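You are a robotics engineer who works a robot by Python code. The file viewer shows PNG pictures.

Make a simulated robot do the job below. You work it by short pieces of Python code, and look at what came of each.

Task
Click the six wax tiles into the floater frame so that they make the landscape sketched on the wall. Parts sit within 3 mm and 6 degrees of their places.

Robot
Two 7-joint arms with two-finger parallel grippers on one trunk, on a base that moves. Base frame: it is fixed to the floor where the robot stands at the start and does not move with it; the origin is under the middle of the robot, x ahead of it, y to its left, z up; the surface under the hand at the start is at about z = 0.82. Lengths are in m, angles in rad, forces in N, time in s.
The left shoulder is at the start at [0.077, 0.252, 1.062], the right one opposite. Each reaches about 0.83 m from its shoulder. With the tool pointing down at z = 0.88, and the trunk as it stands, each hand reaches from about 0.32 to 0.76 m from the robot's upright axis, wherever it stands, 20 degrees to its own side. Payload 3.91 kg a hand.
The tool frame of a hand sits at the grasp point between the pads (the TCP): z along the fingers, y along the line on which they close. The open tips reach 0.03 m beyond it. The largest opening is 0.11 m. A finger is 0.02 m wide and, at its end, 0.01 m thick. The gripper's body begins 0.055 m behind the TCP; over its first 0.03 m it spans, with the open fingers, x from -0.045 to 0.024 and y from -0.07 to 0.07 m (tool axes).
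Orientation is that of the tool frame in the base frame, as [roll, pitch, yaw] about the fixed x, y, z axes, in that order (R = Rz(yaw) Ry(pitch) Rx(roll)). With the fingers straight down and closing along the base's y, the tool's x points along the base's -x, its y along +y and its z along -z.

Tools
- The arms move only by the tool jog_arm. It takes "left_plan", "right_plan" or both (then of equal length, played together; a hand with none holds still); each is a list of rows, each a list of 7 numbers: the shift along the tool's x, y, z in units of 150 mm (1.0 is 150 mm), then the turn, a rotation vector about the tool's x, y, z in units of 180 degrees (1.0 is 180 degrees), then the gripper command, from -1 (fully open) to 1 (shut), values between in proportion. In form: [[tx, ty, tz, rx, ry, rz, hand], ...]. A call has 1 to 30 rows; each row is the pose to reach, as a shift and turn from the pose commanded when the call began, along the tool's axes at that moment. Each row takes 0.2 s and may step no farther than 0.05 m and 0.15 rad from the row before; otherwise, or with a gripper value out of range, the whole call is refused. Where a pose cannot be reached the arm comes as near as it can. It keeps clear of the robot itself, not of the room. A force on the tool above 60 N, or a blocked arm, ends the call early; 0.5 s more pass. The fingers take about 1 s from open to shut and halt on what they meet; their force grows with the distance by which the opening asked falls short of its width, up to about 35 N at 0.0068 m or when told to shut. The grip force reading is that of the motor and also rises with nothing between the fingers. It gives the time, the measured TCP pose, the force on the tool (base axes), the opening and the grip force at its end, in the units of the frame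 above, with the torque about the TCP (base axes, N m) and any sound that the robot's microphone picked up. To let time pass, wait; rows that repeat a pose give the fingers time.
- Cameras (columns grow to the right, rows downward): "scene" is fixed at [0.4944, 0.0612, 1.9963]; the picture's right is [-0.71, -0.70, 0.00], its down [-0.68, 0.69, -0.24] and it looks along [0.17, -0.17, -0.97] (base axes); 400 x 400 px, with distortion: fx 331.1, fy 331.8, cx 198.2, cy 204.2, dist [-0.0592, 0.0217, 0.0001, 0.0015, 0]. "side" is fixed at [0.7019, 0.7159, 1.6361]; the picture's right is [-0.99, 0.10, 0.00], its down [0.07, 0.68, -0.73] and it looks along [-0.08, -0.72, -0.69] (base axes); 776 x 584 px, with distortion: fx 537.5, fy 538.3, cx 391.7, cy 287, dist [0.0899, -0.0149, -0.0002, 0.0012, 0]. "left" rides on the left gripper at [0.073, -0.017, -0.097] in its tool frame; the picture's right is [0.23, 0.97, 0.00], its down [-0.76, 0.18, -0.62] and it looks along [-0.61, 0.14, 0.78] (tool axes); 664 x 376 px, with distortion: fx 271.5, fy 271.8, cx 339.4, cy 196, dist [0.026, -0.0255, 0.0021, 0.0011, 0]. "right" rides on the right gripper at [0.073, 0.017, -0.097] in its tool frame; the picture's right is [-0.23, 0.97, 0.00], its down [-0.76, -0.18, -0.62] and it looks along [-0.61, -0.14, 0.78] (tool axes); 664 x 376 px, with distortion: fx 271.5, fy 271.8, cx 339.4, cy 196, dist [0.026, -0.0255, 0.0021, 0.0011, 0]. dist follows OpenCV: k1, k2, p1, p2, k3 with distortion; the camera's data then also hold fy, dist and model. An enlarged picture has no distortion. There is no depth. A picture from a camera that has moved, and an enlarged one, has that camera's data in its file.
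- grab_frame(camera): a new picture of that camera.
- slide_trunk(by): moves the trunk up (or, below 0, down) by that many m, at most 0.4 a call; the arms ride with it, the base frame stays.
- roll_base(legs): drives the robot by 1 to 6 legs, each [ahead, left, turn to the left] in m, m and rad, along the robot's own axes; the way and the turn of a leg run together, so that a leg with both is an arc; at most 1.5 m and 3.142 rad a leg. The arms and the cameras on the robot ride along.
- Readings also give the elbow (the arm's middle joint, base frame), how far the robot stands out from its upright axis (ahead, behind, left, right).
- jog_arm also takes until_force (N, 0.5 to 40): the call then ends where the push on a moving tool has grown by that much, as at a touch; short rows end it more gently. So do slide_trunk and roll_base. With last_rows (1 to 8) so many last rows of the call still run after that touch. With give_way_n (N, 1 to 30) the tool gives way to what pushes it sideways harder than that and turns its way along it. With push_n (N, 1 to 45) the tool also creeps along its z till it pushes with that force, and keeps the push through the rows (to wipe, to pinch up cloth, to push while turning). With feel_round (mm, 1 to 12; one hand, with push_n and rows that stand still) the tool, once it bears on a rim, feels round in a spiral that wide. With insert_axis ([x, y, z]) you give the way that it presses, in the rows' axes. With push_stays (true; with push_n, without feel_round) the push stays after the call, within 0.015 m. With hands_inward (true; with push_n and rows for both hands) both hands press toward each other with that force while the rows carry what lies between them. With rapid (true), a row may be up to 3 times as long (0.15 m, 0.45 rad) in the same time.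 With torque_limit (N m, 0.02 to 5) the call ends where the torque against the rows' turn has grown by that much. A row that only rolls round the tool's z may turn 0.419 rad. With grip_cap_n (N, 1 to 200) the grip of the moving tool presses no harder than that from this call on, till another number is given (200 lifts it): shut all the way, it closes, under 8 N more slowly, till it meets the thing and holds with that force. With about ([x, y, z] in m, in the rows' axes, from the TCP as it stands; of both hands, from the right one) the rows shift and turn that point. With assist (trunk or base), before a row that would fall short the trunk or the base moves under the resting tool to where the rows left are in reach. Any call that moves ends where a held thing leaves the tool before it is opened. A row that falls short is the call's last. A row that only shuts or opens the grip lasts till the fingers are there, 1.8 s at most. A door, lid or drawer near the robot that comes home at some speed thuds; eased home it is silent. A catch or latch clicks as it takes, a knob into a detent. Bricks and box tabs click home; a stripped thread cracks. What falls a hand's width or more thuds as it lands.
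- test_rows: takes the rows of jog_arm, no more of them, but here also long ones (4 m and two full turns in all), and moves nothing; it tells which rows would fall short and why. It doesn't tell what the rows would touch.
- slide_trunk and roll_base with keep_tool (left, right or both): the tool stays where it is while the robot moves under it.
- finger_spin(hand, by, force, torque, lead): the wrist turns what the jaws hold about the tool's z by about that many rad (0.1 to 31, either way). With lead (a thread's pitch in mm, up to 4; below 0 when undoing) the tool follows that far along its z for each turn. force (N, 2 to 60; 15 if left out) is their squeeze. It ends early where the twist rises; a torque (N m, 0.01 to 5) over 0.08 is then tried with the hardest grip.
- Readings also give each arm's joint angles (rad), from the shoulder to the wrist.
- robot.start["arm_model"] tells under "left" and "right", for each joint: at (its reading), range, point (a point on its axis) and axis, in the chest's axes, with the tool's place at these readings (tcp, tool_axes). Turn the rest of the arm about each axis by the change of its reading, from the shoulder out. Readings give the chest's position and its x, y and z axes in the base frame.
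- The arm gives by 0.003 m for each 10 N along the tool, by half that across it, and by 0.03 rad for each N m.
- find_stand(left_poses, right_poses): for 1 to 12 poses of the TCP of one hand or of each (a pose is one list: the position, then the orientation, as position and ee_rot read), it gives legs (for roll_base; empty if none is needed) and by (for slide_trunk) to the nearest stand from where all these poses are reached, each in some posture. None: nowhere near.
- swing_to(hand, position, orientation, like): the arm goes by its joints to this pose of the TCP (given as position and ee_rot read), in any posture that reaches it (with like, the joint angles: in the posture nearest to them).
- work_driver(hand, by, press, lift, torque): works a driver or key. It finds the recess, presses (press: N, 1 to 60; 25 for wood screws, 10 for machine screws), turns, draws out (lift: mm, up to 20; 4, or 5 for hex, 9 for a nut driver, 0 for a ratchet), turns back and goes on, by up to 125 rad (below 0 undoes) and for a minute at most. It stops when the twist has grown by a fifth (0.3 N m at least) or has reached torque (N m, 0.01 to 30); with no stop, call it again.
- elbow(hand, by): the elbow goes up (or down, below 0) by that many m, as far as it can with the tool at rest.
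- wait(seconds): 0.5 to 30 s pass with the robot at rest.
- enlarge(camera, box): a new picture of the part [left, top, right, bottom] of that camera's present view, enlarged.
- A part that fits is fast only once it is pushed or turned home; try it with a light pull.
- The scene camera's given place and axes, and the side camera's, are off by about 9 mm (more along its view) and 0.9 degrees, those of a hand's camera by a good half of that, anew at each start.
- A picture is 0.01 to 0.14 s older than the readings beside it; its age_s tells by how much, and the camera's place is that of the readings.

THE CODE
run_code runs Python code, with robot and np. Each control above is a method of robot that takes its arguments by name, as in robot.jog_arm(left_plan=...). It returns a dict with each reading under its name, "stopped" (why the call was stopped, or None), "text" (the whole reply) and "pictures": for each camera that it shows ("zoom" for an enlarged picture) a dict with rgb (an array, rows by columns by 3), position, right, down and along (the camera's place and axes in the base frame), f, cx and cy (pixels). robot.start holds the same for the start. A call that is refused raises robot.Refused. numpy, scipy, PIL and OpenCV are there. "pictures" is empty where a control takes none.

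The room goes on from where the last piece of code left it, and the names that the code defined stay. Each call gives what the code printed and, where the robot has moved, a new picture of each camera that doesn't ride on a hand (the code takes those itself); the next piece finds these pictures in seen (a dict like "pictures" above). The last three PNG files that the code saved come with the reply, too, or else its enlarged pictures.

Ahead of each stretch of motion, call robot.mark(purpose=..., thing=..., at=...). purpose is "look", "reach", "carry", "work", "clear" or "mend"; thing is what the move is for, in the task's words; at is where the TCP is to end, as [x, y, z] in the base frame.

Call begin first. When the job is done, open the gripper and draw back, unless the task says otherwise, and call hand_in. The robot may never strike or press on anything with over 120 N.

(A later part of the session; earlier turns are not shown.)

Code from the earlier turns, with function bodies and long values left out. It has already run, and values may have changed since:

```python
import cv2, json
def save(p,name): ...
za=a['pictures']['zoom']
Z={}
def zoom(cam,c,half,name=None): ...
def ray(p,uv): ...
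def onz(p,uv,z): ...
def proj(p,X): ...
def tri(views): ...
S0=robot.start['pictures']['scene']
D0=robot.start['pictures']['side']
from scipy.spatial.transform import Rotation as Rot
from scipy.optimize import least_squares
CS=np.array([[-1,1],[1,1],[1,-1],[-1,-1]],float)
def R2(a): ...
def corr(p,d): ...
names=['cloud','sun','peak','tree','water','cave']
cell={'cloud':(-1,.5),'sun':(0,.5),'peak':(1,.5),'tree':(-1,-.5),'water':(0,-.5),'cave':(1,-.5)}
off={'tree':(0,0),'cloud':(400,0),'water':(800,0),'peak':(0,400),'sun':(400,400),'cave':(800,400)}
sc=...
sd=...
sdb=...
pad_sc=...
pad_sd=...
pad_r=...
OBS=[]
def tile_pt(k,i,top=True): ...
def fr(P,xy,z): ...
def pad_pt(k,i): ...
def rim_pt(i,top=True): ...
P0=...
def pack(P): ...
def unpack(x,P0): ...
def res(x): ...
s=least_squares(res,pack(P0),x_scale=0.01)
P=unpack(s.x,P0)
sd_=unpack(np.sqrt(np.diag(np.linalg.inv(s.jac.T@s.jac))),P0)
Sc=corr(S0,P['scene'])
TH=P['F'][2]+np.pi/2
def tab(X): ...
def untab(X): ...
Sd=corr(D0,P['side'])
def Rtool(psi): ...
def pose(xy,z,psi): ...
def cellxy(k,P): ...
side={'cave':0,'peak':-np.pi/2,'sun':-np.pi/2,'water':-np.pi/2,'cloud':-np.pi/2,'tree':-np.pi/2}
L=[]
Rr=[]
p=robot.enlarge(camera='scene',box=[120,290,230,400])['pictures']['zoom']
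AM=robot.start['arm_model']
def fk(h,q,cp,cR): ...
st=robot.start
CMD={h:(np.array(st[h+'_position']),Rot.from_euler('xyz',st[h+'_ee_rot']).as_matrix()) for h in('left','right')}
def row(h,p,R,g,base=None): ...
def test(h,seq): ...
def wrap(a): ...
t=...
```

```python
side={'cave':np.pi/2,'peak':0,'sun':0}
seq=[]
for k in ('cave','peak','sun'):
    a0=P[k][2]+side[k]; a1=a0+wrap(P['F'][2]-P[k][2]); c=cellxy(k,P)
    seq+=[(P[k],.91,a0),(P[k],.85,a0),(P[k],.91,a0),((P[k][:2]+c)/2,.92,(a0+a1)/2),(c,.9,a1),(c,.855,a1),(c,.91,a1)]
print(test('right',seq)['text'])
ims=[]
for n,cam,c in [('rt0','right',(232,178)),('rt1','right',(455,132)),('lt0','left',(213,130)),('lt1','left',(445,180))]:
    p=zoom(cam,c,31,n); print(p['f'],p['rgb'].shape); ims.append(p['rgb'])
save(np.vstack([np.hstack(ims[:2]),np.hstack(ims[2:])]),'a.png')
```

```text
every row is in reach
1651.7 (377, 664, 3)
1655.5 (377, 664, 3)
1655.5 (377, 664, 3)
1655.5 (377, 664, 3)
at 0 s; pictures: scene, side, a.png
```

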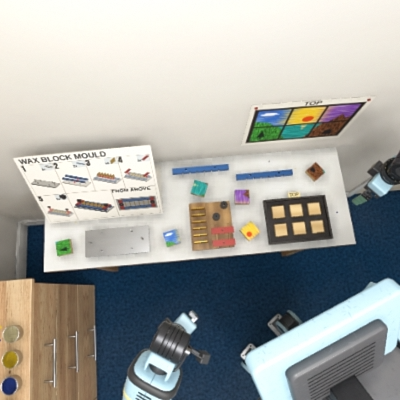

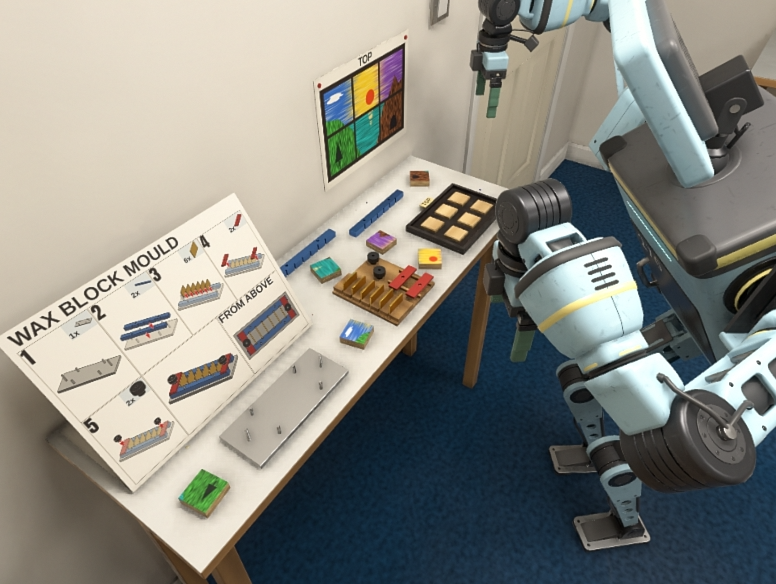

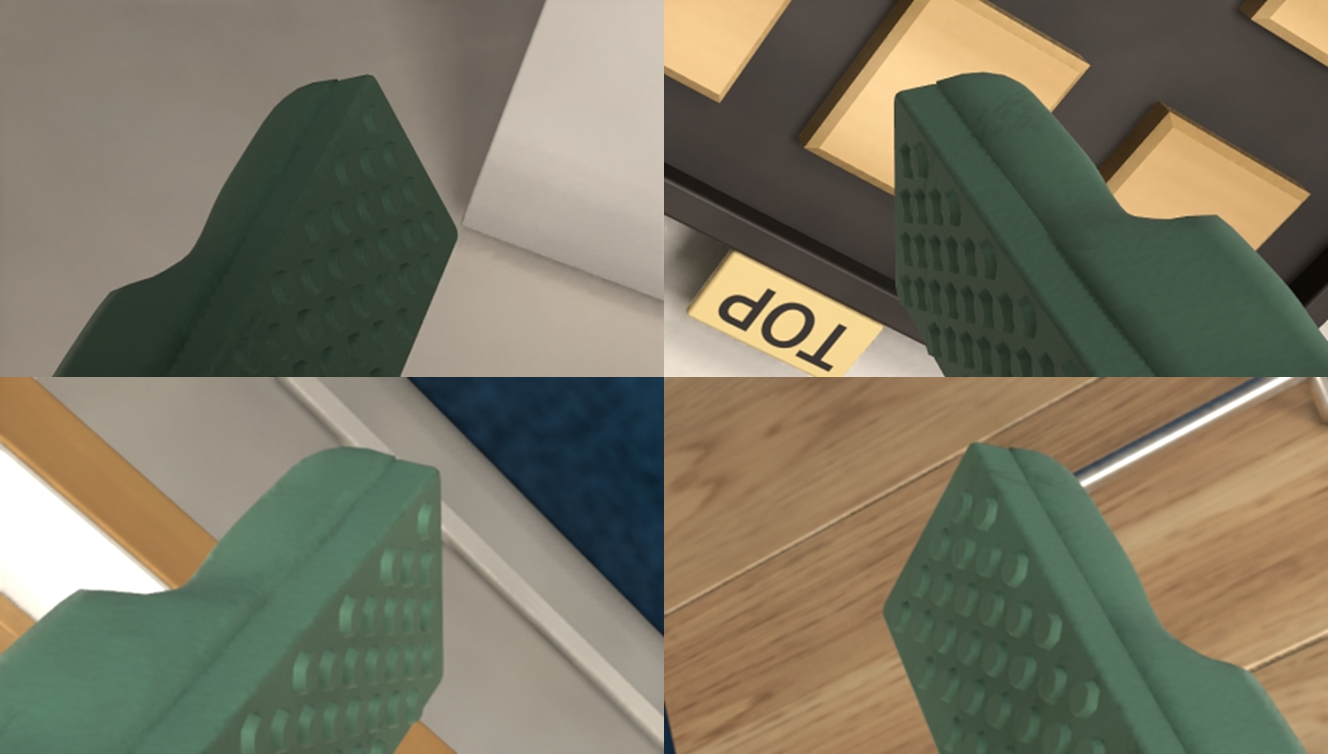

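```python
from scipy.interpolate import BSpline
def G(w): return float(np.clip(1-2*w/.11,-1,1))
GR={'left':-1.,'right':-1.}
def yaw_of(R): return np.arctan2(R[1,0],R[0,0])
def path(h,ctrl,R1,g1,dpsi=None,vmax=.04,wmax=.135,rot_span=(0,1),g_span=(0,.7),nmin=3):
    p0,R0=CMD[h]; C=np.array([p0]+[np.array(c,float) for c in ctrl]); k=min(2,len(C)-1)
    t=np.r_[[0]*k,np.linspace(0,1,len(C)-k+1),[1]*k]; D=BSpline(t,C,k)(np.linspace(0,1,600))
    s=np.r_[0,np.cumsum(np.linalg.norm(np.diff(D,axis=0),axis=1))]; L=max(s[-1],1e-9)
    if dpsi is None: dpsi=wrap(yaw_of(R1)-yaw_of(R0))
    Rz=lambda a:Rot.from_rotvec([0,0,a]).as_matrix()
    rem=Rot.from_matrix((Rz(dpsi)@R0).T@R1).as_rotvec()
    def trap(u,a):
        u=np.clip(u,0,1); v=1/(1-a)
        return np.where(u<a,v*u*u/(2*a),np.where(u>1-a,1-v*(1-u)**2/(2*a),v*(u-a/2)))
    for n in range(nmin,31):
        u=np.arange(n+1)/n; a=min(.45,3./n); f=trap(u,a)
        pts=np.stack([np.interp(f*L,s,D[:,i]) for i in range(3)],1)
        fr_=trap((u-rot_span[0])/(rot_span[1]-rot_span[0]),min(.45,2.5/n))
        if np.linalg.norm(np.diff(pts,axis=0),axis=1).max()<=vmax and np.abs(np.diff(fr_)*dpsi).max()<=wmax: break
    fg=np.clip((u-g_span[0])/(g_span[1]-g_span[0]),0,1)
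    return [(pts[i],Rz(dpsi*fr_[i])@R0@Rot.from_rotvec(rem*fr_[i]).as_matrix(),GR[h]+(g1-GR[h])*fg[i]) for i in range(1,n+1)]
LAST={}
def brief(r,h):
    keep=[l for l in r['text'].split('\n') if not l.startswith(('left_' if h=='right' else 'right_','stands out','chest axes','trunk travel'))]
    print('\n'.join(keep))
def play(h,poses,quiet=False,**kw):
    r=robot.jog_arm(**{h+'_plan':[row(h,*x) for x in poses]},**kw); LAST['r']=r
    GR[h]=poses[-1][2]
    if r['stopped'] or 'push_n' in kw: CMD[h]=(np.array(r[h+'_position']),poses[-1][1]); print('STOPPED',r['stopped'])
    else: CMD[h]=(poses[-1][0],poses[-1][1])
    if not quiet: brief(r,h)
    print('read-cmd mm',(np.array(r[h+'_position'])-poses[-1][0])*1e3,'rot',Rot.from_matrix(Rot.from_euler('xyz',r[h+'_ee_rot']).as_matrix()@poses[-1][1].T).as_rotvec())
    return r
def mark(pu,th,at): robot.mark(purpose=pu,thing=th,at=[float(v) for v in at])
k='cave'; tgt=np.r_[P[k][:2],.905]
pl=path('right',[tgt+[0,0,.05],tgt],Rtool(P[k][2]+side[k]),G(.074)); print(len(pl))
mark('reach','wax tile (cave)',np.r_[P[k][:2],.853])
r=play('right',pl)
print(r['pictures'].keys())
f=robot.grab_frame(camera='right')['pictures']['right']; print({k:v for k,v in f.items() if k!='rgb'})
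save(cv2.resize(f['rgb'],None,fx=2,fy=2,interpolation=cv2.INTER_CUBIC),'a.png')
```

```text
9
time: 2.5
right_position: [0.495, -0.5493, 0.9059]
right_ee_rot: [3.139, -0.001, 3.046]
right_ft_force: [0.2, -0.1, 0.9]
right_moment: [0.01, -0.02, -0.01]
right_width: 0.0731
right_grip_force: 0.0
right_joint angles: [-0.03, 2.128, 0.194, 1.475, 2.112, -1.192, 0.115]
right_elbow: [0.2012, -0.5308, 1.1978]
right joints allow a turn about the tool's z of: [3.316, -3.142]
robot x, y, heading: [0.0004, -0.0001, 0.001]
chest position: [0.0601, -0.0009, 1.072]
read-cmd mm [-0.1296 -0.872   0.9   ] rot [ 0.0027  0.0008 -0.0028]
dict_keys([])
{'position': array([ 0.4242, -0.528 ,  1.0025]), 'right': array([0.3194, 0.9476, 0.0038]), 'down': array([ 0.7419, -0.2525,  0.6212]), 'along': array([ 0.5896, -0.1956, -0.7836]), 'f': 271.5, 'cx': 339.4, 'cy': 196.0, 'fy': 271.8, 'dist': array([ 0.026 , -0.0255,  0.0021,  0.0011,  0.    ]), 'model': 'radial', 'age_s': 0.126}
at 2 s; pictures: scene, side, a.png
```

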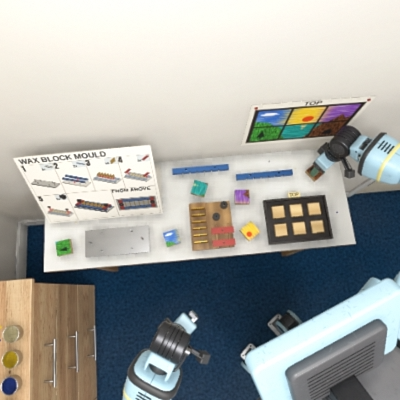

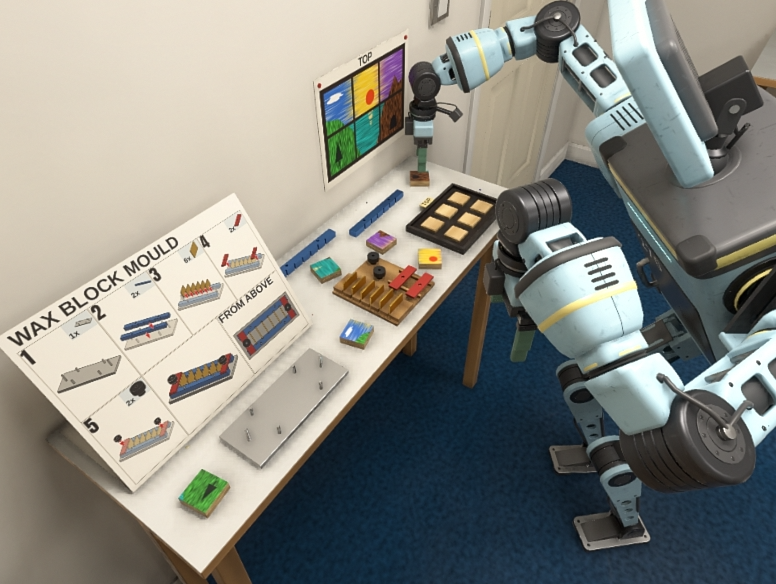

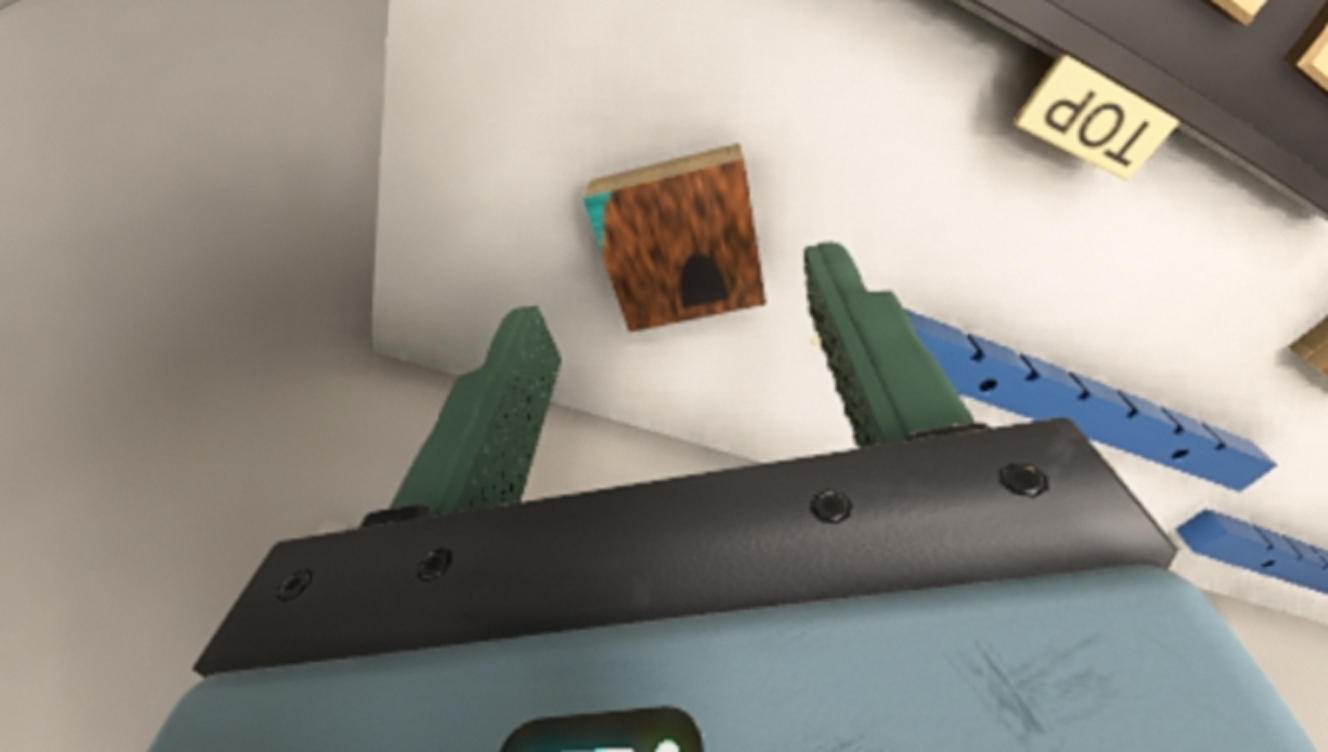

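```python
def big(p,s=2): return cv2.resize(p['rgb'],None,fx=s,fy=s,interpolation=cv2.INTER_CUBIC)
p=robot.enlarge(camera='right',box=[245,60,435,195])['pictures']['zoom']; Z['r1']=p; save(big(p),'a.png')
p=zoom('side',(420,165),48,'sd_r1'); save(big(p),'b.png')
Rt=Rot.from_euler('xyz',r['right_ee_rot']).as_matrix()
print(Rt.T@(f['position']-r['right_position']), Rt.T@np.stack([f['right'],f['down'],f['along']],1))
g=robot.grab_frame(camera='right'); print(g['pictures']['right']['position'], g.keys())
RD={'r0':robot.start,'r1':r}
print(fk('right',r['right_joint angles'],np.array(r['chest position']),np.array(r['chest axes']).T)[:2])
print(fk('right',st['right_joint angles'],np.array(st['chest position']),np.array(st['chest axes']).T)[:2])
```

```text
[ 0.0726  0.0147 -0.0965] [[-0.2275 -0.762  -0.6064]
 [ 0.9738 -0.1789 -0.1405]
 [-0.0015 -0.6224  0.7826]]
[ 0.4242 -0.528   1.0025] dict_keys(['stopped', 'text', 'taken', 'pictures'])
(array([ 0.4943, -0.551 ,  0.9053]), array([[-0.9955,  0.0945, -0.0001],
       [ 0.0944,  0.9955,  0.0035],
       [ 0.0004,  0.0034, -1.    ]]))
(array([ 0.3507, -0.5066,  1.0773]), array([[-1.    ,  0.0002,  0.0022],
       [ 0.0002,  1.    , -0.0007],
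       [-0.0022, -0.0007, -1.    ]]))
at 2 s; pictures: a.png, b.png
```

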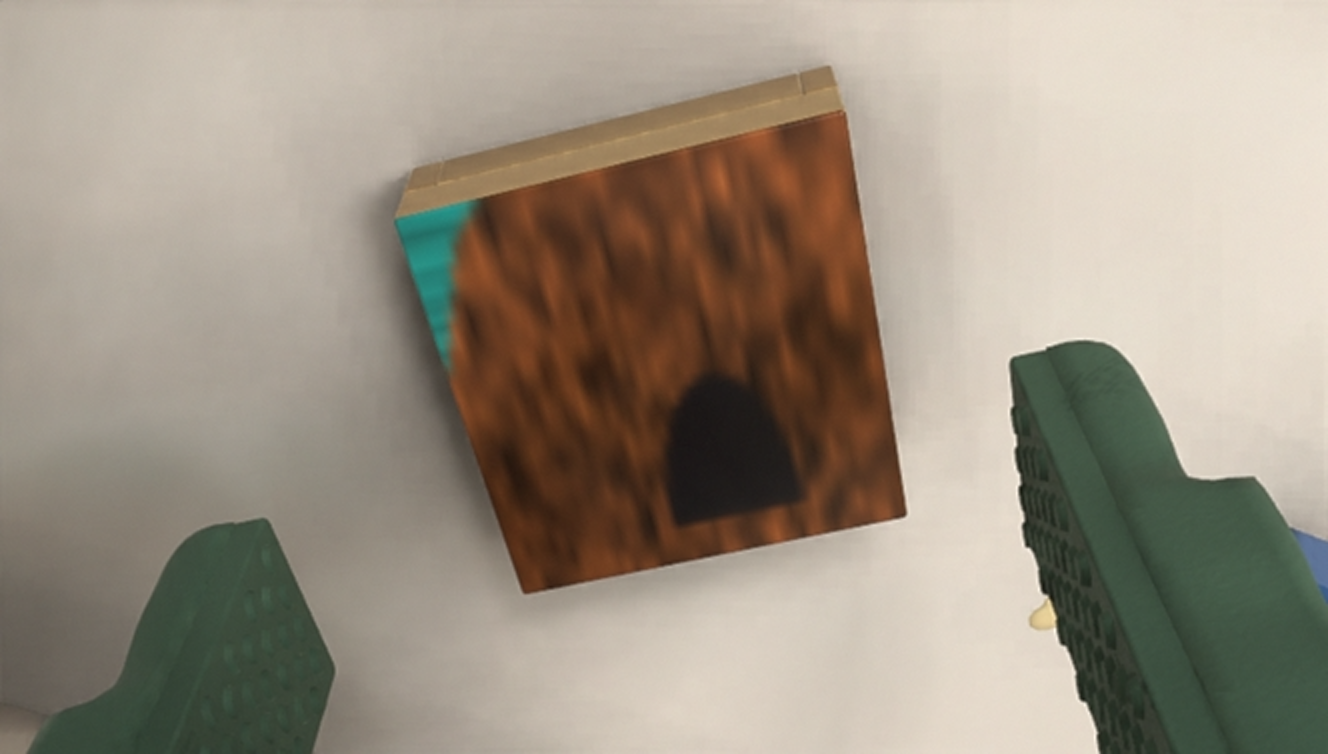

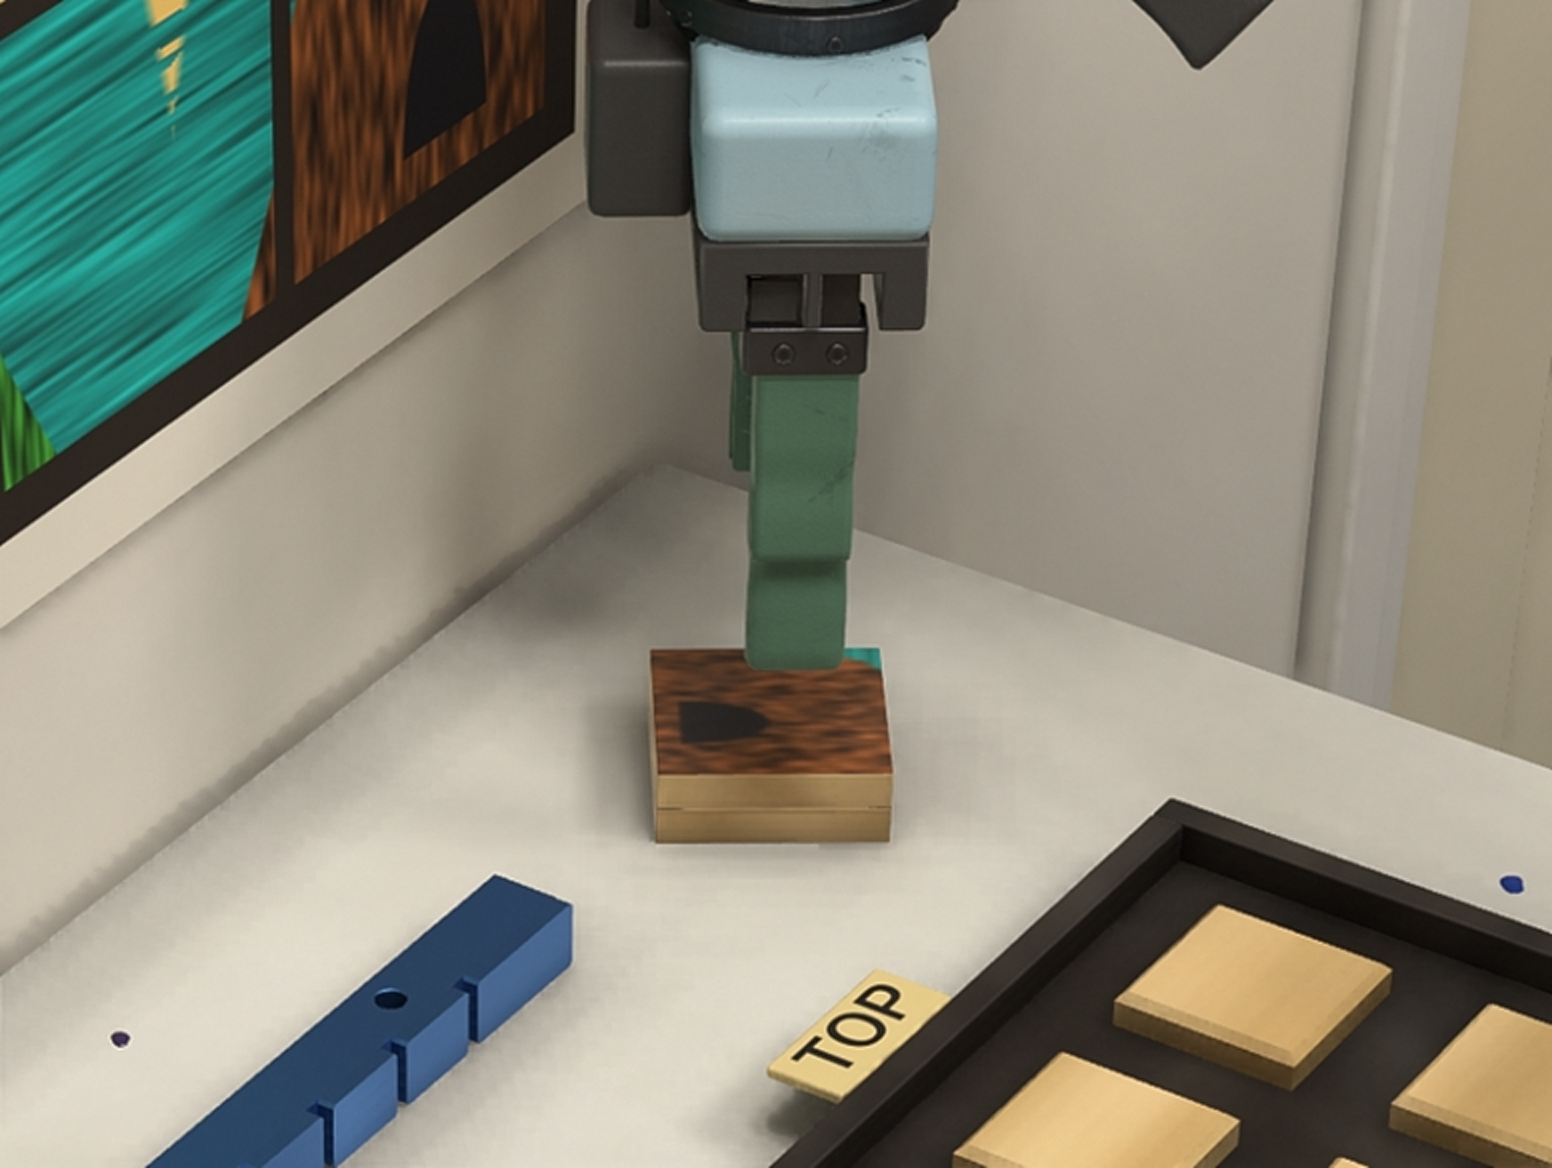

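```python
def ortho(M): U,_,V=np.linalg.svd(M); return U@V
MNT={'right':(np.array([.07304,.01705,-.097]),ortho(np.array([[-.2274,.9738,0],[-.7608,-.1777,-.6242],[-.6078,-.1419,.7813]]).T)),
     'left':(np.array([.07304,-.01705,-.097]),ortho(np.array([[.2274,.9738,0],[-.7608,.1777,-.6242],[-.6078,.1419,.7813]]).T))}
def toolpose(h,p):
    Rc=ortho(np.stack([p['right'],p['down'],p['along']],1)); R=Rc@MNT[h][1].T
    return np.array(p['position'])-R@MNT[h][0],R
def fing(h,p,sx,y):
    t,R=toolpose(h,p); return lambda P: t+R@np.array([sx*P['fing'][0],y+np.sign(y)*P['fing'][2],P['fing'][1]])
h2=lambda uv:(np.array(uv)+.5)/2-.5
for h,n,sx,y,uv in [('right','rt0',1,-.055,(374,73)),('right','rt0',-1,-.055,(460,235)),('right','rt1',1,.055,(231,91)),('right','rt1',-1,.055,(232,296)),
   ('left','lt0',1,-.055,(440,90)),('left','lt0',-1,-.055,(443,297)),('left','lt1',1,.055,(308,64)),('left','lt1',-1,.055,(218,233)),
   ('right','r1',1,-.03655,h2((268,516))),('right','r1',-1,-.03655,h2((337,669))),('right','r1',1,.03655,h2((1008,357)))]:
    OBS.append((h,Z[n],fing(h,Z[n],sx,y),np.array(uv)))
for i,t,uv in [(0,1,(394,218)),(1,1,(846,111)),(2,1,(907,516)),(3,1,(524,594)),(0,0,(413,168)),(1,0,(832,65))]:
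    OBS.append(('right',Z['r1'],tile_pt('cave',i,t),h2(uv)))
P['left']=np.zeros(6); P['fing']=np.array([.01,.03,0])
def BA(P,show=True):
    P0={k:np.array(v,float) for k,v in P.items()}
    def res(x):
        P=unpack(x,P0);r=[];cache={}
        for cam,p,f,uv in OBS:
            if id(p) not in cache: cache[id(p)]=corr(p,P[cam])
            r+=list((proj(cache[id(p)],f(P))[0]-uv)/(1.5 if p['f']>1600 and cam in('left','right') else .8))
        for c,s in (('scene',1),('side',1),('right',.55),('left',.55)): r+=list(P[c]/(s*np.array([.005,.005,.008,.009,.009,.009])))
        r.append((P['zt'][0]-.82)/.005); r+=list((P['fing']-[.01,.03,0])/[.0005,.0005,.0005])
        return np.array(r)
    s=least_squares(res,pack(P0),x_scale=0.01,loss='soft_l1',f_scale=2); P=unpack(s.x,P0); sd_=unpack(np.sqrt(np.diag(np.linalg.inv(s.jac.T@s.jac))),P0)
    if show:
        for k in P: print(k,P[k],'+-',sd_[k])
    print('rms',np.sqrt(np.mean(s.fun**2)),np.abs(s.fun).max()); LAST['fun']=s.fun
    return P
P=BA(P); print(LAST['fun'][2*len(OBS)-34:])
t,R=toolpose('right',Z['r1']); print(t, 'tile in tool',R.T@(np.r_[P['cave'][:2],P['zt']+P['h']]-t), wrap(P['cave'][2]+side['cave']-yaw_of(R)))
```

```text
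scene [ 0.001  -0.0072  0.0017  0.0087 -0.0104 -0.0014] +- [0.0023 0.0037 0.0032 0.0029 0.0016 0.0014]
side [-0.0013 -0.0022 -0.003  -0.0065 -0.0015 -0.0005] +- [0.0022 0.0018 0.0042 0.0009 0.0014 0.0013]
right [ 0.0018  0.0017 -0.0068 -0.007  -0.0031 -0.    ] +- [0.0003 0.0004 0.0009 0.0019 0.0015 0.0012]
zt [0.8191] +- [0.0012]
w [0.0516] +- [0.0002]
h [0.0172] +- [0.0002]
F [ 0.4272 -0.3635 -2.2728] +- [0.0005 0.0006 0.0014]
pitch [0.066] +- [0.0002]
a [0.043] +- [0.0001]
hp [0.0154] +- [0.0002]
rim [0.2277 0.1614] +- [0.0007 0.0006]
hr [0.0181] +- [0.0003]
cloud [ 0.7003  0.0001 -2.04  ] +- [0.0012 0.0017 0.0034]
sun [ 0.5207 -0.2125  3.0354] +- [0.0007 0.001  0.0036]
peak [ 0.6262 -0.2845 -0.7912] +- [0.0009 0.0008 0.0038]
tree [ 0.9502  0.2976 -0.5628] +- [0.0021 0.0026 0.0028]
water [ 0.7597 -0.198  -1.0676] +- [0.0012 0.0011 0.0037]
cave [ 0.4974 -0.5499  1.4741] +- [0.0005 0.0002 0.0024]
left [ 0.0013  0.0016  0.0005 -0.0013 -0.0009 -0.0051] +- [0.0008 0.0007 0.0008 0.0046 0.0045 0.0016]
fing [0.0097 0.0301 0.0003] +- [0.0001 0.0005 0.0003]
rms 0.9548385613060327 5.152838036177059
[-1.1281 -0.0105 -0.1083 -0.5096 -0.2146  1.0198  0.1809 -2.7175  0.1876 -0.9167 -0.013   1.5769  0.6046 -0.2788 -0.8893 -0.0394  0.383   0.2274  0.7444
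  0.4468  0.2807  0.7216  0.3146 -0.0126 -0.1784 -1.3203  0.2033  0.0953 -0.1956 -0.1814  0.4023  0.4646 -0.229   0.5303  0.1961 -1.4469  0.2167  0.9715
 -1.1557 -0.1535 -0.2643 -0.4407 -0.3708 -0.7247 -0.1632 -0.0572  0.6508  0.6181 -1.5503 -1.4082 -0.631  -0.0005  0.4673  0.5653  0.1167 -0.2597 -0.185
 -1.039  -0.1862 -0.6082  0.279   0.5623]
[ 0.495  -0.5515  0.9052] tile in tool [-0.0024  0.0015  0.0689] -0.0010391865730396965
at 2 s; pictures: none, as the robot has not moved
```

```python
def descend_grip(h,k,pic,xy,yaw,ztop,depth=.0105):
    t,R=toolpose(h,pic); d=np.r_[xy,ztop+.03-depth]-t
    tgt=CMD[h][0]+d; psi=yaw_of(CMD[h][1])+wrap(yaw+side[k]-yaw_of(R))
    print('shift',d,'turn',wrap(psi-yaw_of(CMD[h][1])))
    pl=path(h,[tgt+[0,0,.03],tgt],Rtool(psi),G(.066),vmax=.016)
    pl+=[(pl[-1][0],pl[-1][1],1.)]
    mark('reach','wax tile (%s)'%k,tgt)
    return play(h,pl)
r=descend_grip('right','cave',Z['r1'],P['cave'][:2],P['cave'][2],P['zt'][0]+P['h'][0])
p=robot.enlarge(camera='right',box=[240,85,440,235])['pictures']['zoom']; Z['r2']=p; save(big(p),'a.png'); print(toolpose('right',p))
p=zoom('side',(420,165),48,'sd_r2'); save(p,'b.png')
```

```text
shift [ 0.0024  0.0016 -0.0494] turn -0.0010391865730396965
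time: 4.9
right_position: [0.4957, -0.5484, 0.8551]
right_ee_rot: [3.139, -0.001, 3.046]
right_ft_force: [-0.5, -0.5, 0.0]
right_moment: [-0.01, -0.01, 0.01]
right_width: 0.0512
right_grip_force: 34.9
right_joint angles: [-0.159, 2.119, 0.218, 1.477, 2.091, -1.086, 0.131]
right_elbow: [0.2166, -0.5352, 1.1748]
right joints allow a turn about the tool's z of: [3.316, -3.142]
robot x, y, heading: [0.0004, -0.0001, 0.001]
chest position: [0.06, -0.0009, 1.072]
read-cmd mm [-1.7932 -1.5245 -0.4884] rot [ 0.0027  0.0008 -0.0018]
(array([ 0.4964, -0.5483,  0.8554]), array([[-0.9953,  0.097 , -0.0033],
       [ 0.097 ,  0.9953,  0.0035],
       [ 0.0036,  0.0031, -1.    ]]))
at 5 s; pictures: scene, side, a.png, b.png
```

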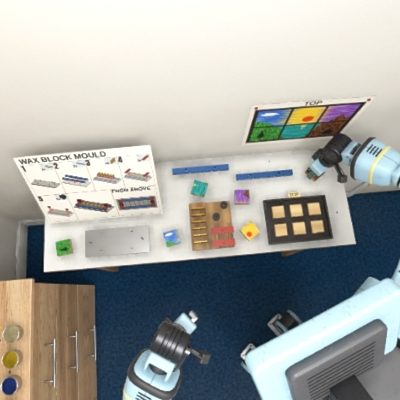

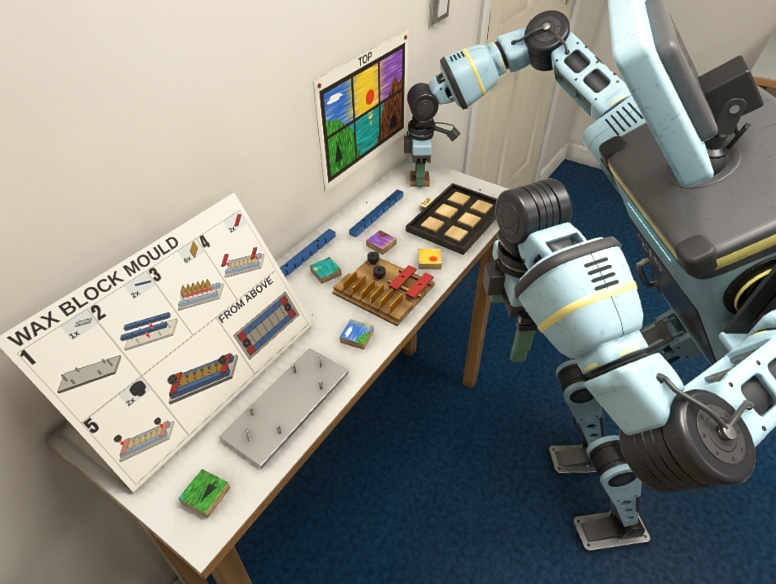

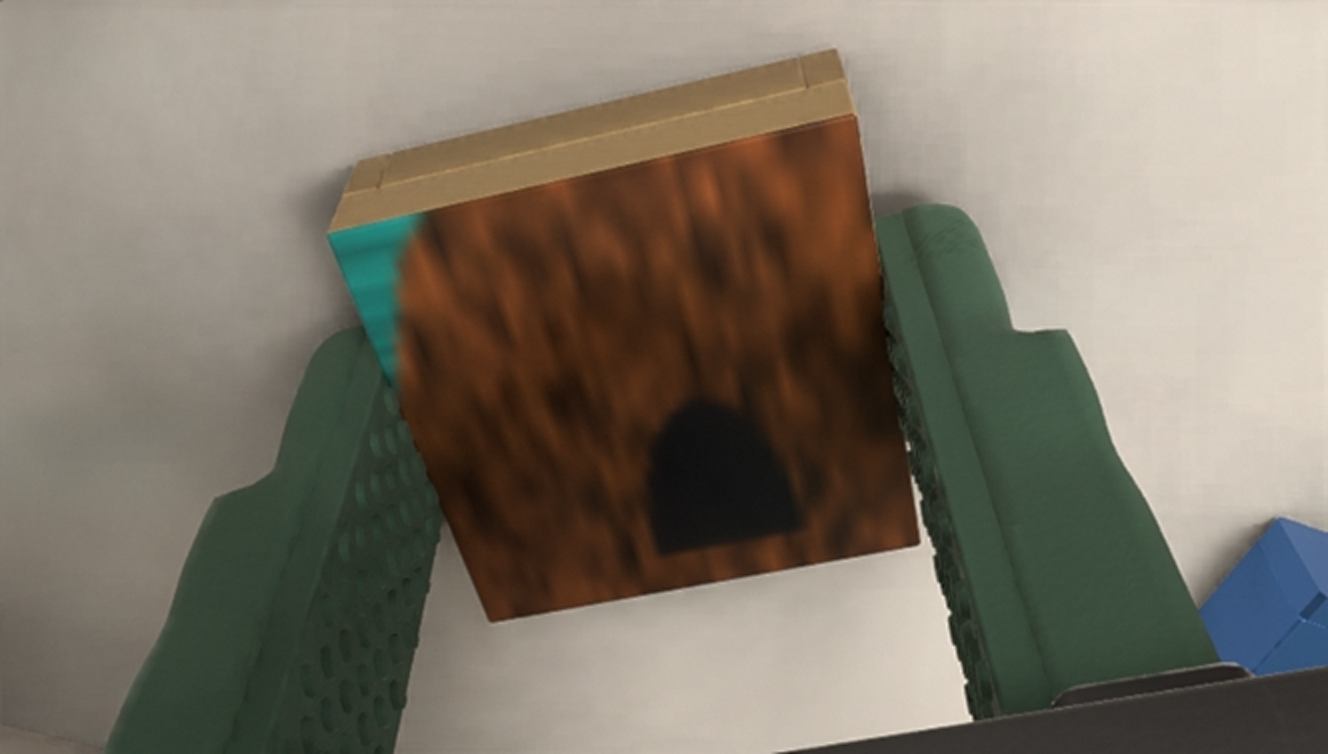

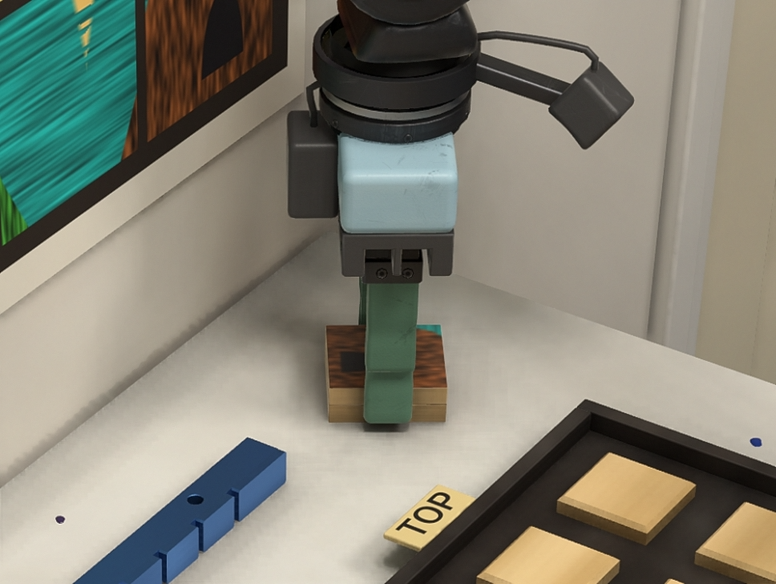

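```python
def carry(h,k,zup=.925,zh=.886,via=None):
    c=np.r_[cellxy(k,P),zh]; p0=CMD[h][0]
    psi=P['F'][2]+side[k]
    pl=path(h,[np.r_[p0[:2],zup]]+(via or [])+[np.r_[c[:2],zup],c],Rtool(psi),1.,rot_span=(.08,.97),vmax=.035,wmax=.142)
    print(len(pl),'rows'); mark('carry','wax tile (%s)'%k,np.r_[c[:2],.864])
    return play(h,pl)
r=carry('right','cave')
f=robot.grab_frame(camera='right')['pictures']['right']; save(big(f),'a.png')
p=robot.enlarge(camera='right',box=[130,0,480,235])['pictures']['zoom']; Z['r3']=p; save(big(p),'b.png'); print(toolpose('right',p))
p=zoom('side',(470,205),48,'sd_r3'); save(big(p),'c.png')
```

```text
23 rows
time: 9.9
right_position: [0.3598, -0.3935, 0.8862]
right_ee_rot: [-3.14, 0.003, -0.704]
right_ft_force: [0.1, 0.2, 0.1]
right_moment: [0.03, -0.01, 0.0]
right_width: 0.0512
right_grip_force: 35.0
right_joint angles: [0.421, 1.744, 0.101, 2.304, 1.672, -1.424, -1.689]
right_elbow: [0.1149, -0.5802, 1.1153]
right joints allow a turn about the tool's z of: [5.061, -1.222]
robot x, y, heading: [0.0004, -0.0001, 0.001]
chest position: [0.0597, -0.0005, 1.073]
read-cmd mm [ 0.4005 -0.8779  0.2   ] rot [ 0.0032  0.0013 -0.002 ]
(array([ 0.3586, -0.3937,  0.8876]), array([[ 0.7606, -0.6492, -0.0002],
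       [-0.6492, -0.7606,  0.0016],
       [-0.0012, -0.0012, -1.    ]]))
at 10 s; pictures: scene, side, a.png, b.png, c.png
```

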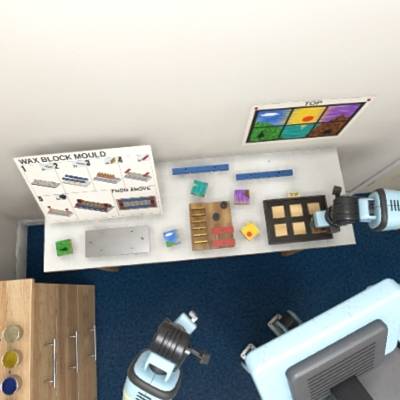

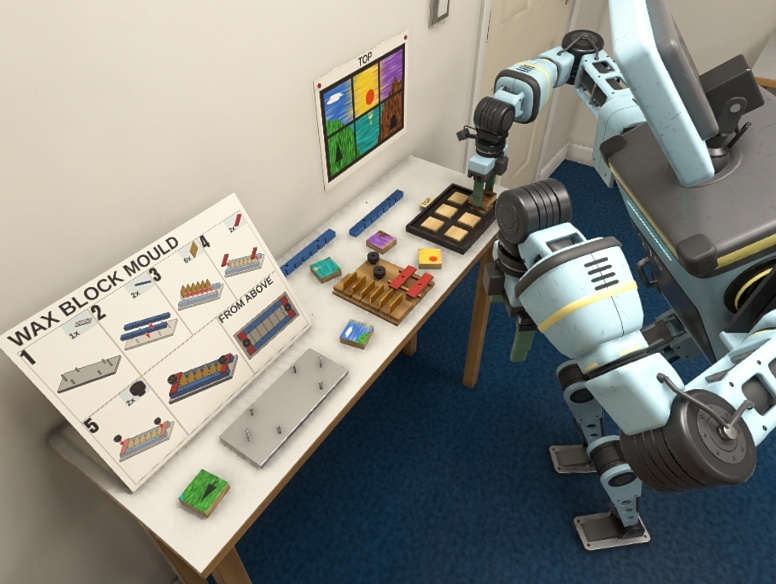

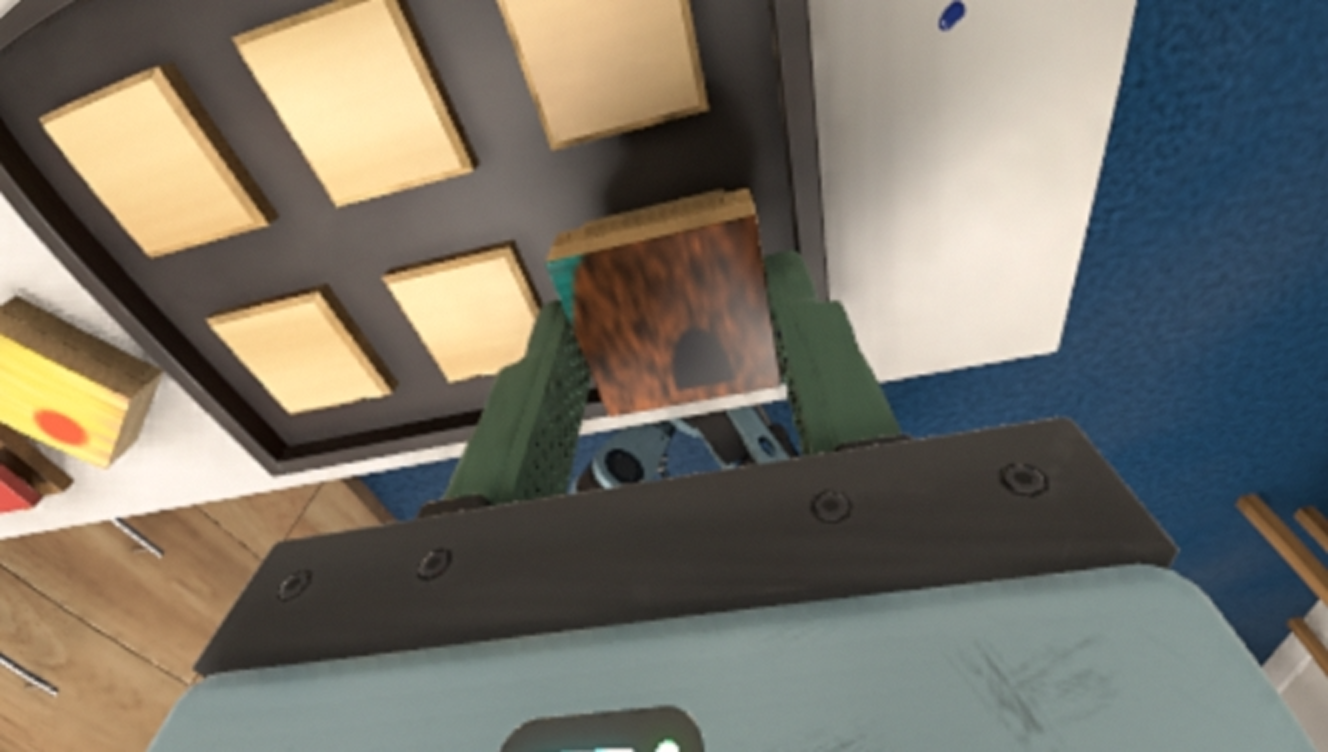

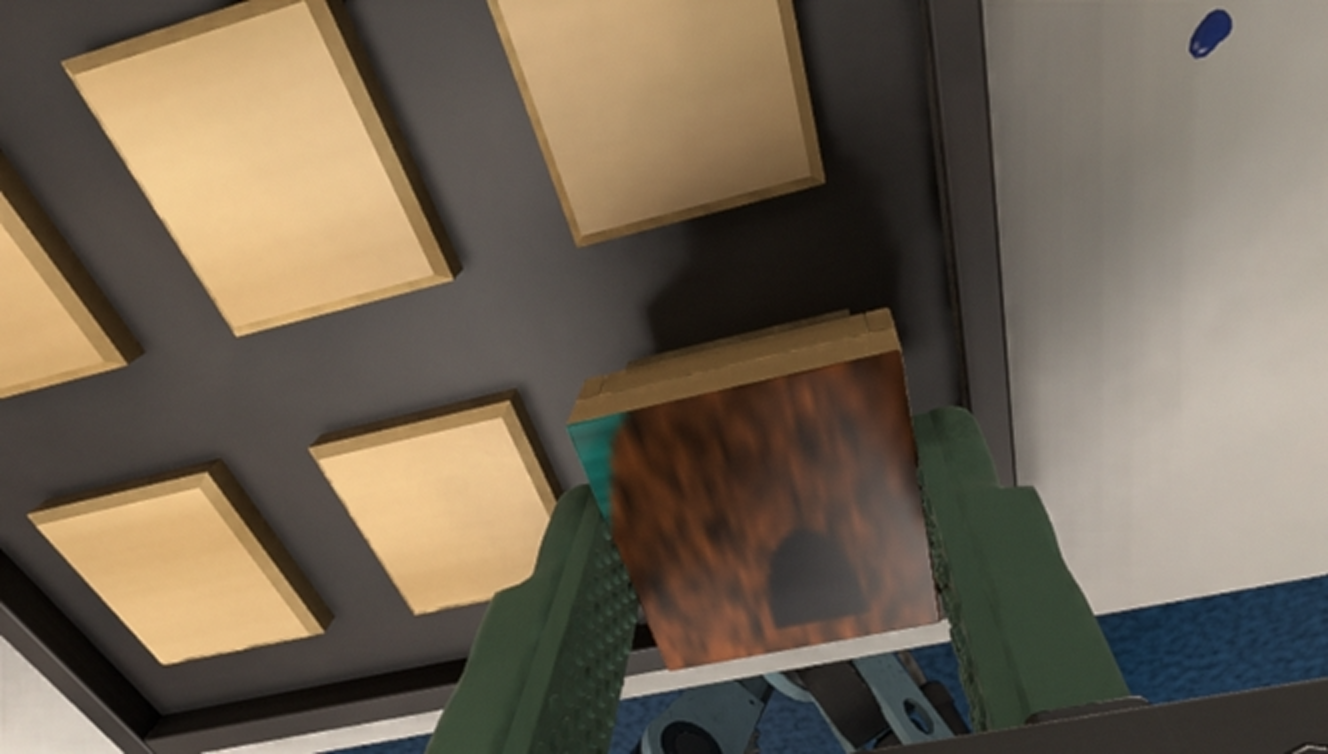

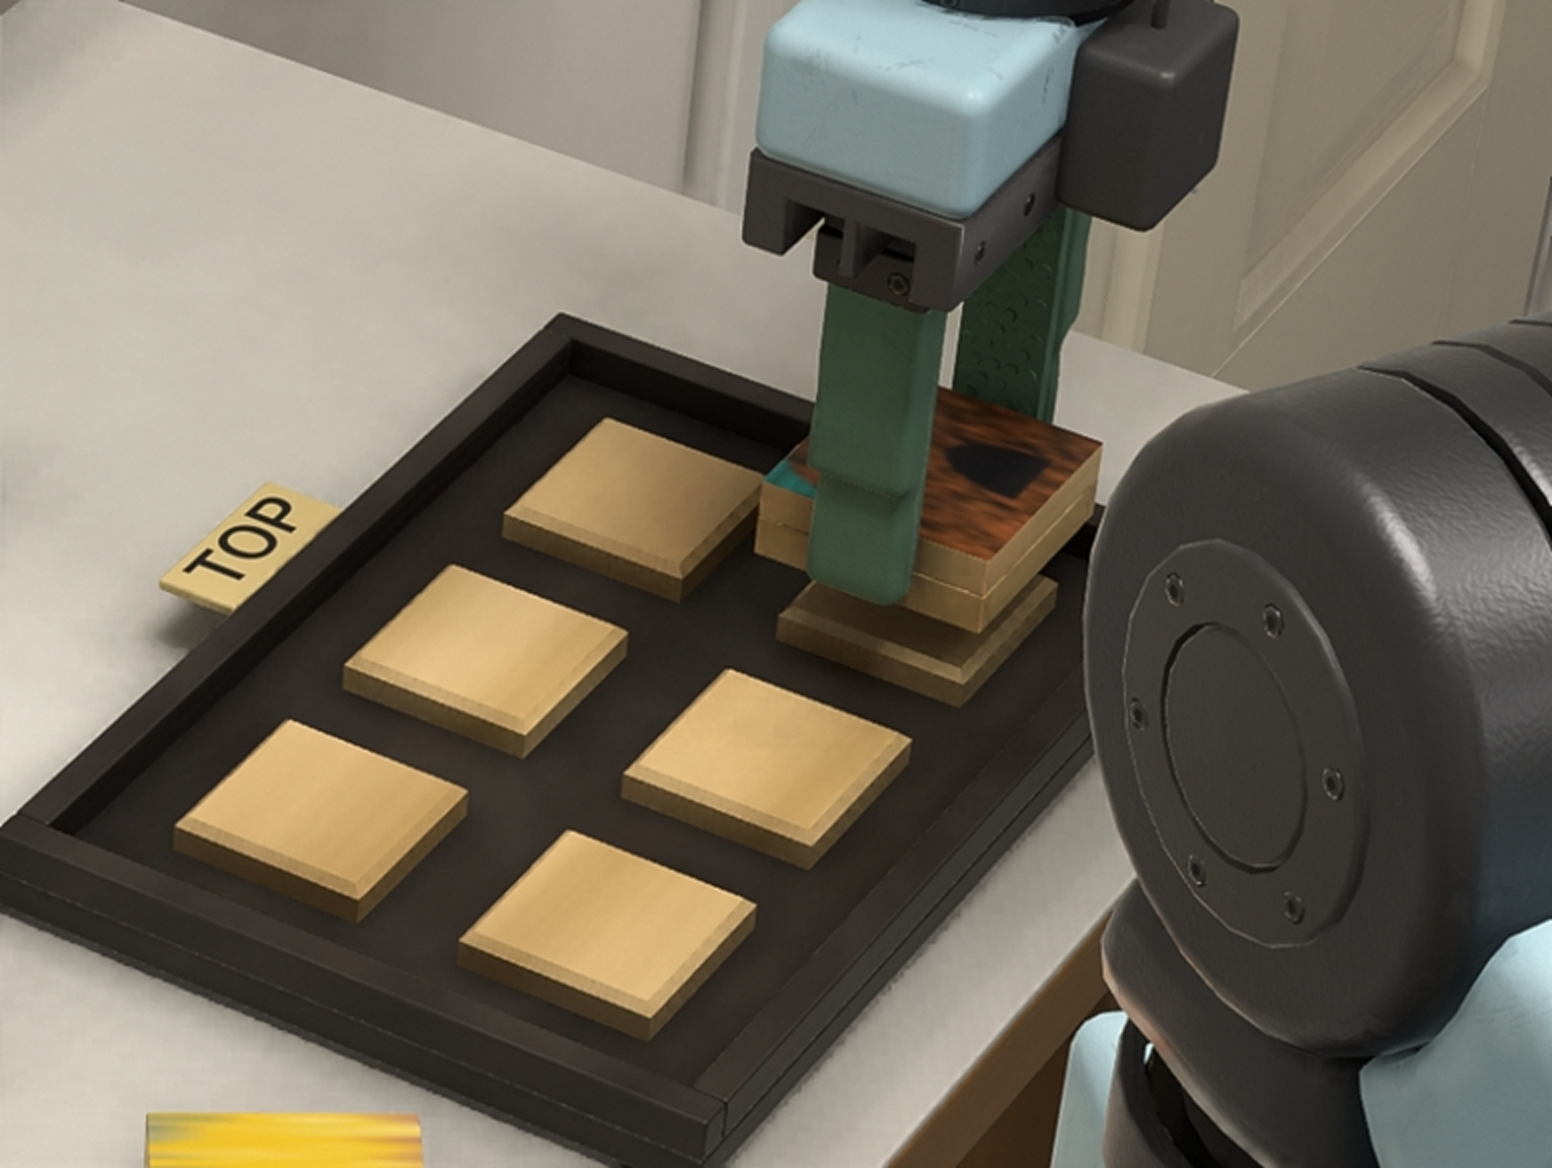

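```python
def relfit(h,k,pic,pads,tl,extra=[],other=[]):
    # frame fixed at P; solve hand camera and held tile
    q0=corr(pic,P[h]); t,R=toolpose(h,pic); W=P['w'][0];Hh=P['h'][0]
    c=cellxy(k,P); RF=Rot.from_rotvec([0,0,P['F'][2]]).as_matrix()
    def tp(x,i,top): return np.r_[c,P['zt'][0]]+RF@(x[6:9]+Rot.from_rotvec(x[9:12]).apply(np.r_[CS[i]*W/2,Hh*top]))
    def res(x):
        q=corr(q0,x[:6]);r=[]
        for n,i,uv in pads: r+=list((proj(q,pad_pt(n,i)(P))[0]-h2(uv))/.7)
        for X,uv in other: r+=list((proj(q,X)[0]-h2(uv))/.7)
        for i,top,uv in tl: r+=list((proj(q,tp(x,i,top))[0]-h2(uv))/.7)
        for cam,pp,i,top,uv in extra: r+=list((proj(corr(pp,P[cam]),tp(x,i,top))[0]-h2(uv))/1.)
        return np.r_[r,x[:3]/.005,x[3:6]/.01,x[9:11]/.01]
    s=least_squares(res,np.r_[np.zeros(8),.03,0,0,0],x_scale=.01)
    print('rms %.2f max %.2f'%(np.sqrt(np.mean(s.fun**2)),np.abs(s.fun).max()),'cam shift',corr(q0,s.x[:6])['position']-q0['position'],s.x[3:6],'\n tile bottom centre in cell frame mm',s.x[6:9]*1e3,'rot',s.x[9:])
    return RF@s.x[6:9],s.x[9:]
pads=[('sun',0,(62,63)),('sun',3,(237,338)),('sun',2,(453,279)),('peak',3,(578,247)),('peak',2,(824,182)),('water',0,(310,448)),('water',1,(511,399)),('water',3,(415,614)),('tree',0,(27,516)),('tree',1,(207,471)),('tree',2,(324,632))]
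tl=[(0,1,(568,425)),(1,1,(901,349)),(2,1,(938,621)),(3,1,(670,669)),(0,0,(585,380)),(1,0,(889,308))]
ex=[('side',Z['sd_r3'],i,t_,uv) for i,t_,uv in [(0,1,(762,478)),(3,1,(985,560)),(2,1,(1102,442)),(0,0,(755,552)),(3,0,(979,633))]]
relfit('right','cave',Z['r3'],pads,tl); o,ro=relfit('right','cave',Z['r3'],pads,tl,ex)
# floor height of frame, pad top
q=corr(Z['sd_r3'],P['side'])
for n,uv in [('tree',(648,1041)),('water',(808,870)),('cloud',(356,922))]:
    X=pad_pt(n,3)(P); zs=np.linspace(0,.02,201); e=[np.linalg.norm(proj(q,np.r_[X[:2],P['zt'][0]+z])[0]-h2(uv)) for z in zs]; print(zs[np.argmin(e)],min(e))
```

```text
rms 0.53 max 1.37 cam shift [ 0.0018 -0.0012 -0.0002] [0.0007 0.0064 0.0046] 
 tile bottom centre in cell frame mm [ 1.8154  1.6072 31.249 ] rot [ 0.0008  0.0028 -0.008 ]
rms 0.60 max 1.39 cam shift [ 0.0022 -0.0013 -0.0003] [-0.0014  0.0075  0.0049] 
 tile bottom centre in cell frame mm [ 1.7789  1.6748 31.3083] rot [-0.0047  0.0005 -0.0068]
0.0097 0.17283462516950707
0.0095 0.25997430019314366
0.0099 0.5320592449979704
at 10 s; pictures: none, as the robot has not moved
```

```python
FLOOR=.0098; SEAT={}
def press(h,k,o,ro,over=.006,F=20):
    p0,R0=CMD[h]; R1=Rtool(yaw_of(R0)-ro[2]); xy=p0[:2]-o[:2]; zs=p0[2]-(o[2]-FLOOR); SEAT[h]=(np.r_[xy,zs],R1)
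    z1=zs+.012
    pl=[(np.r_[p0[:2]-o[:2]*.7,p0[2]+(z1-p0[2])*.4],R1,1.),(np.r_[xy,z1],R1,1.)]
    n=int(np.ceil((.012+over)/.0026))
    pl+=[(np.r_[xy,z],R1,1.) for z in np.linspace(z1,zs-over,n+1)[1:]]
    mark('work','wax tile (%s) into the floater frame'%k,np.r_[xy,zs]); print('seat',SEAT[h][0])
    return play(h,pl,until_force=F)
r=press('right','cave',o,ro)
p=robot.enlarge(camera='right',box=[130,0,480,235])['pictures']['zoom']; Z['r4']=p; save(big(p),'b.png'); print(toolpose('right',p)[0])
p=zoom('side',(470,205),48,'sd_r4'); save(big(p),'c.png')
```

```text
seat [ 0.3593 -0.3902  0.8645]
time: 11.9
right_position: [0.3581, -0.392, 0.8653]
right_ee_rot: [3.141, -0.001, -0.695]
right_ft_force: [-2.4, -2.7, 15.0]
right_moment: [-0.09, 0.12, -0.01]
right_width: 0.0512
right_grip_force: 35.0
right_joint angles: [0.318, 1.765, 0.119, 2.306, 1.625, -1.349, -1.681]
right_elbow: [0.1227, -0.5768, 1.1179]
right joints allow a turn about the tool's z of: [4.712, -1.222]
robot x, y, heading: [0.0004, -0.0001, 0.001]
chest position: [0.0588, 0.0007, 1.0736]
heard: snap
read-cmd mm [-1.1694 -1.8177  6.8083] rot [-0.0011 -0.0004  0.0002]
[ 0.3583 -0.3924  0.8649]
at 12 s; pictures: scene, side, b.png, c.png
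```

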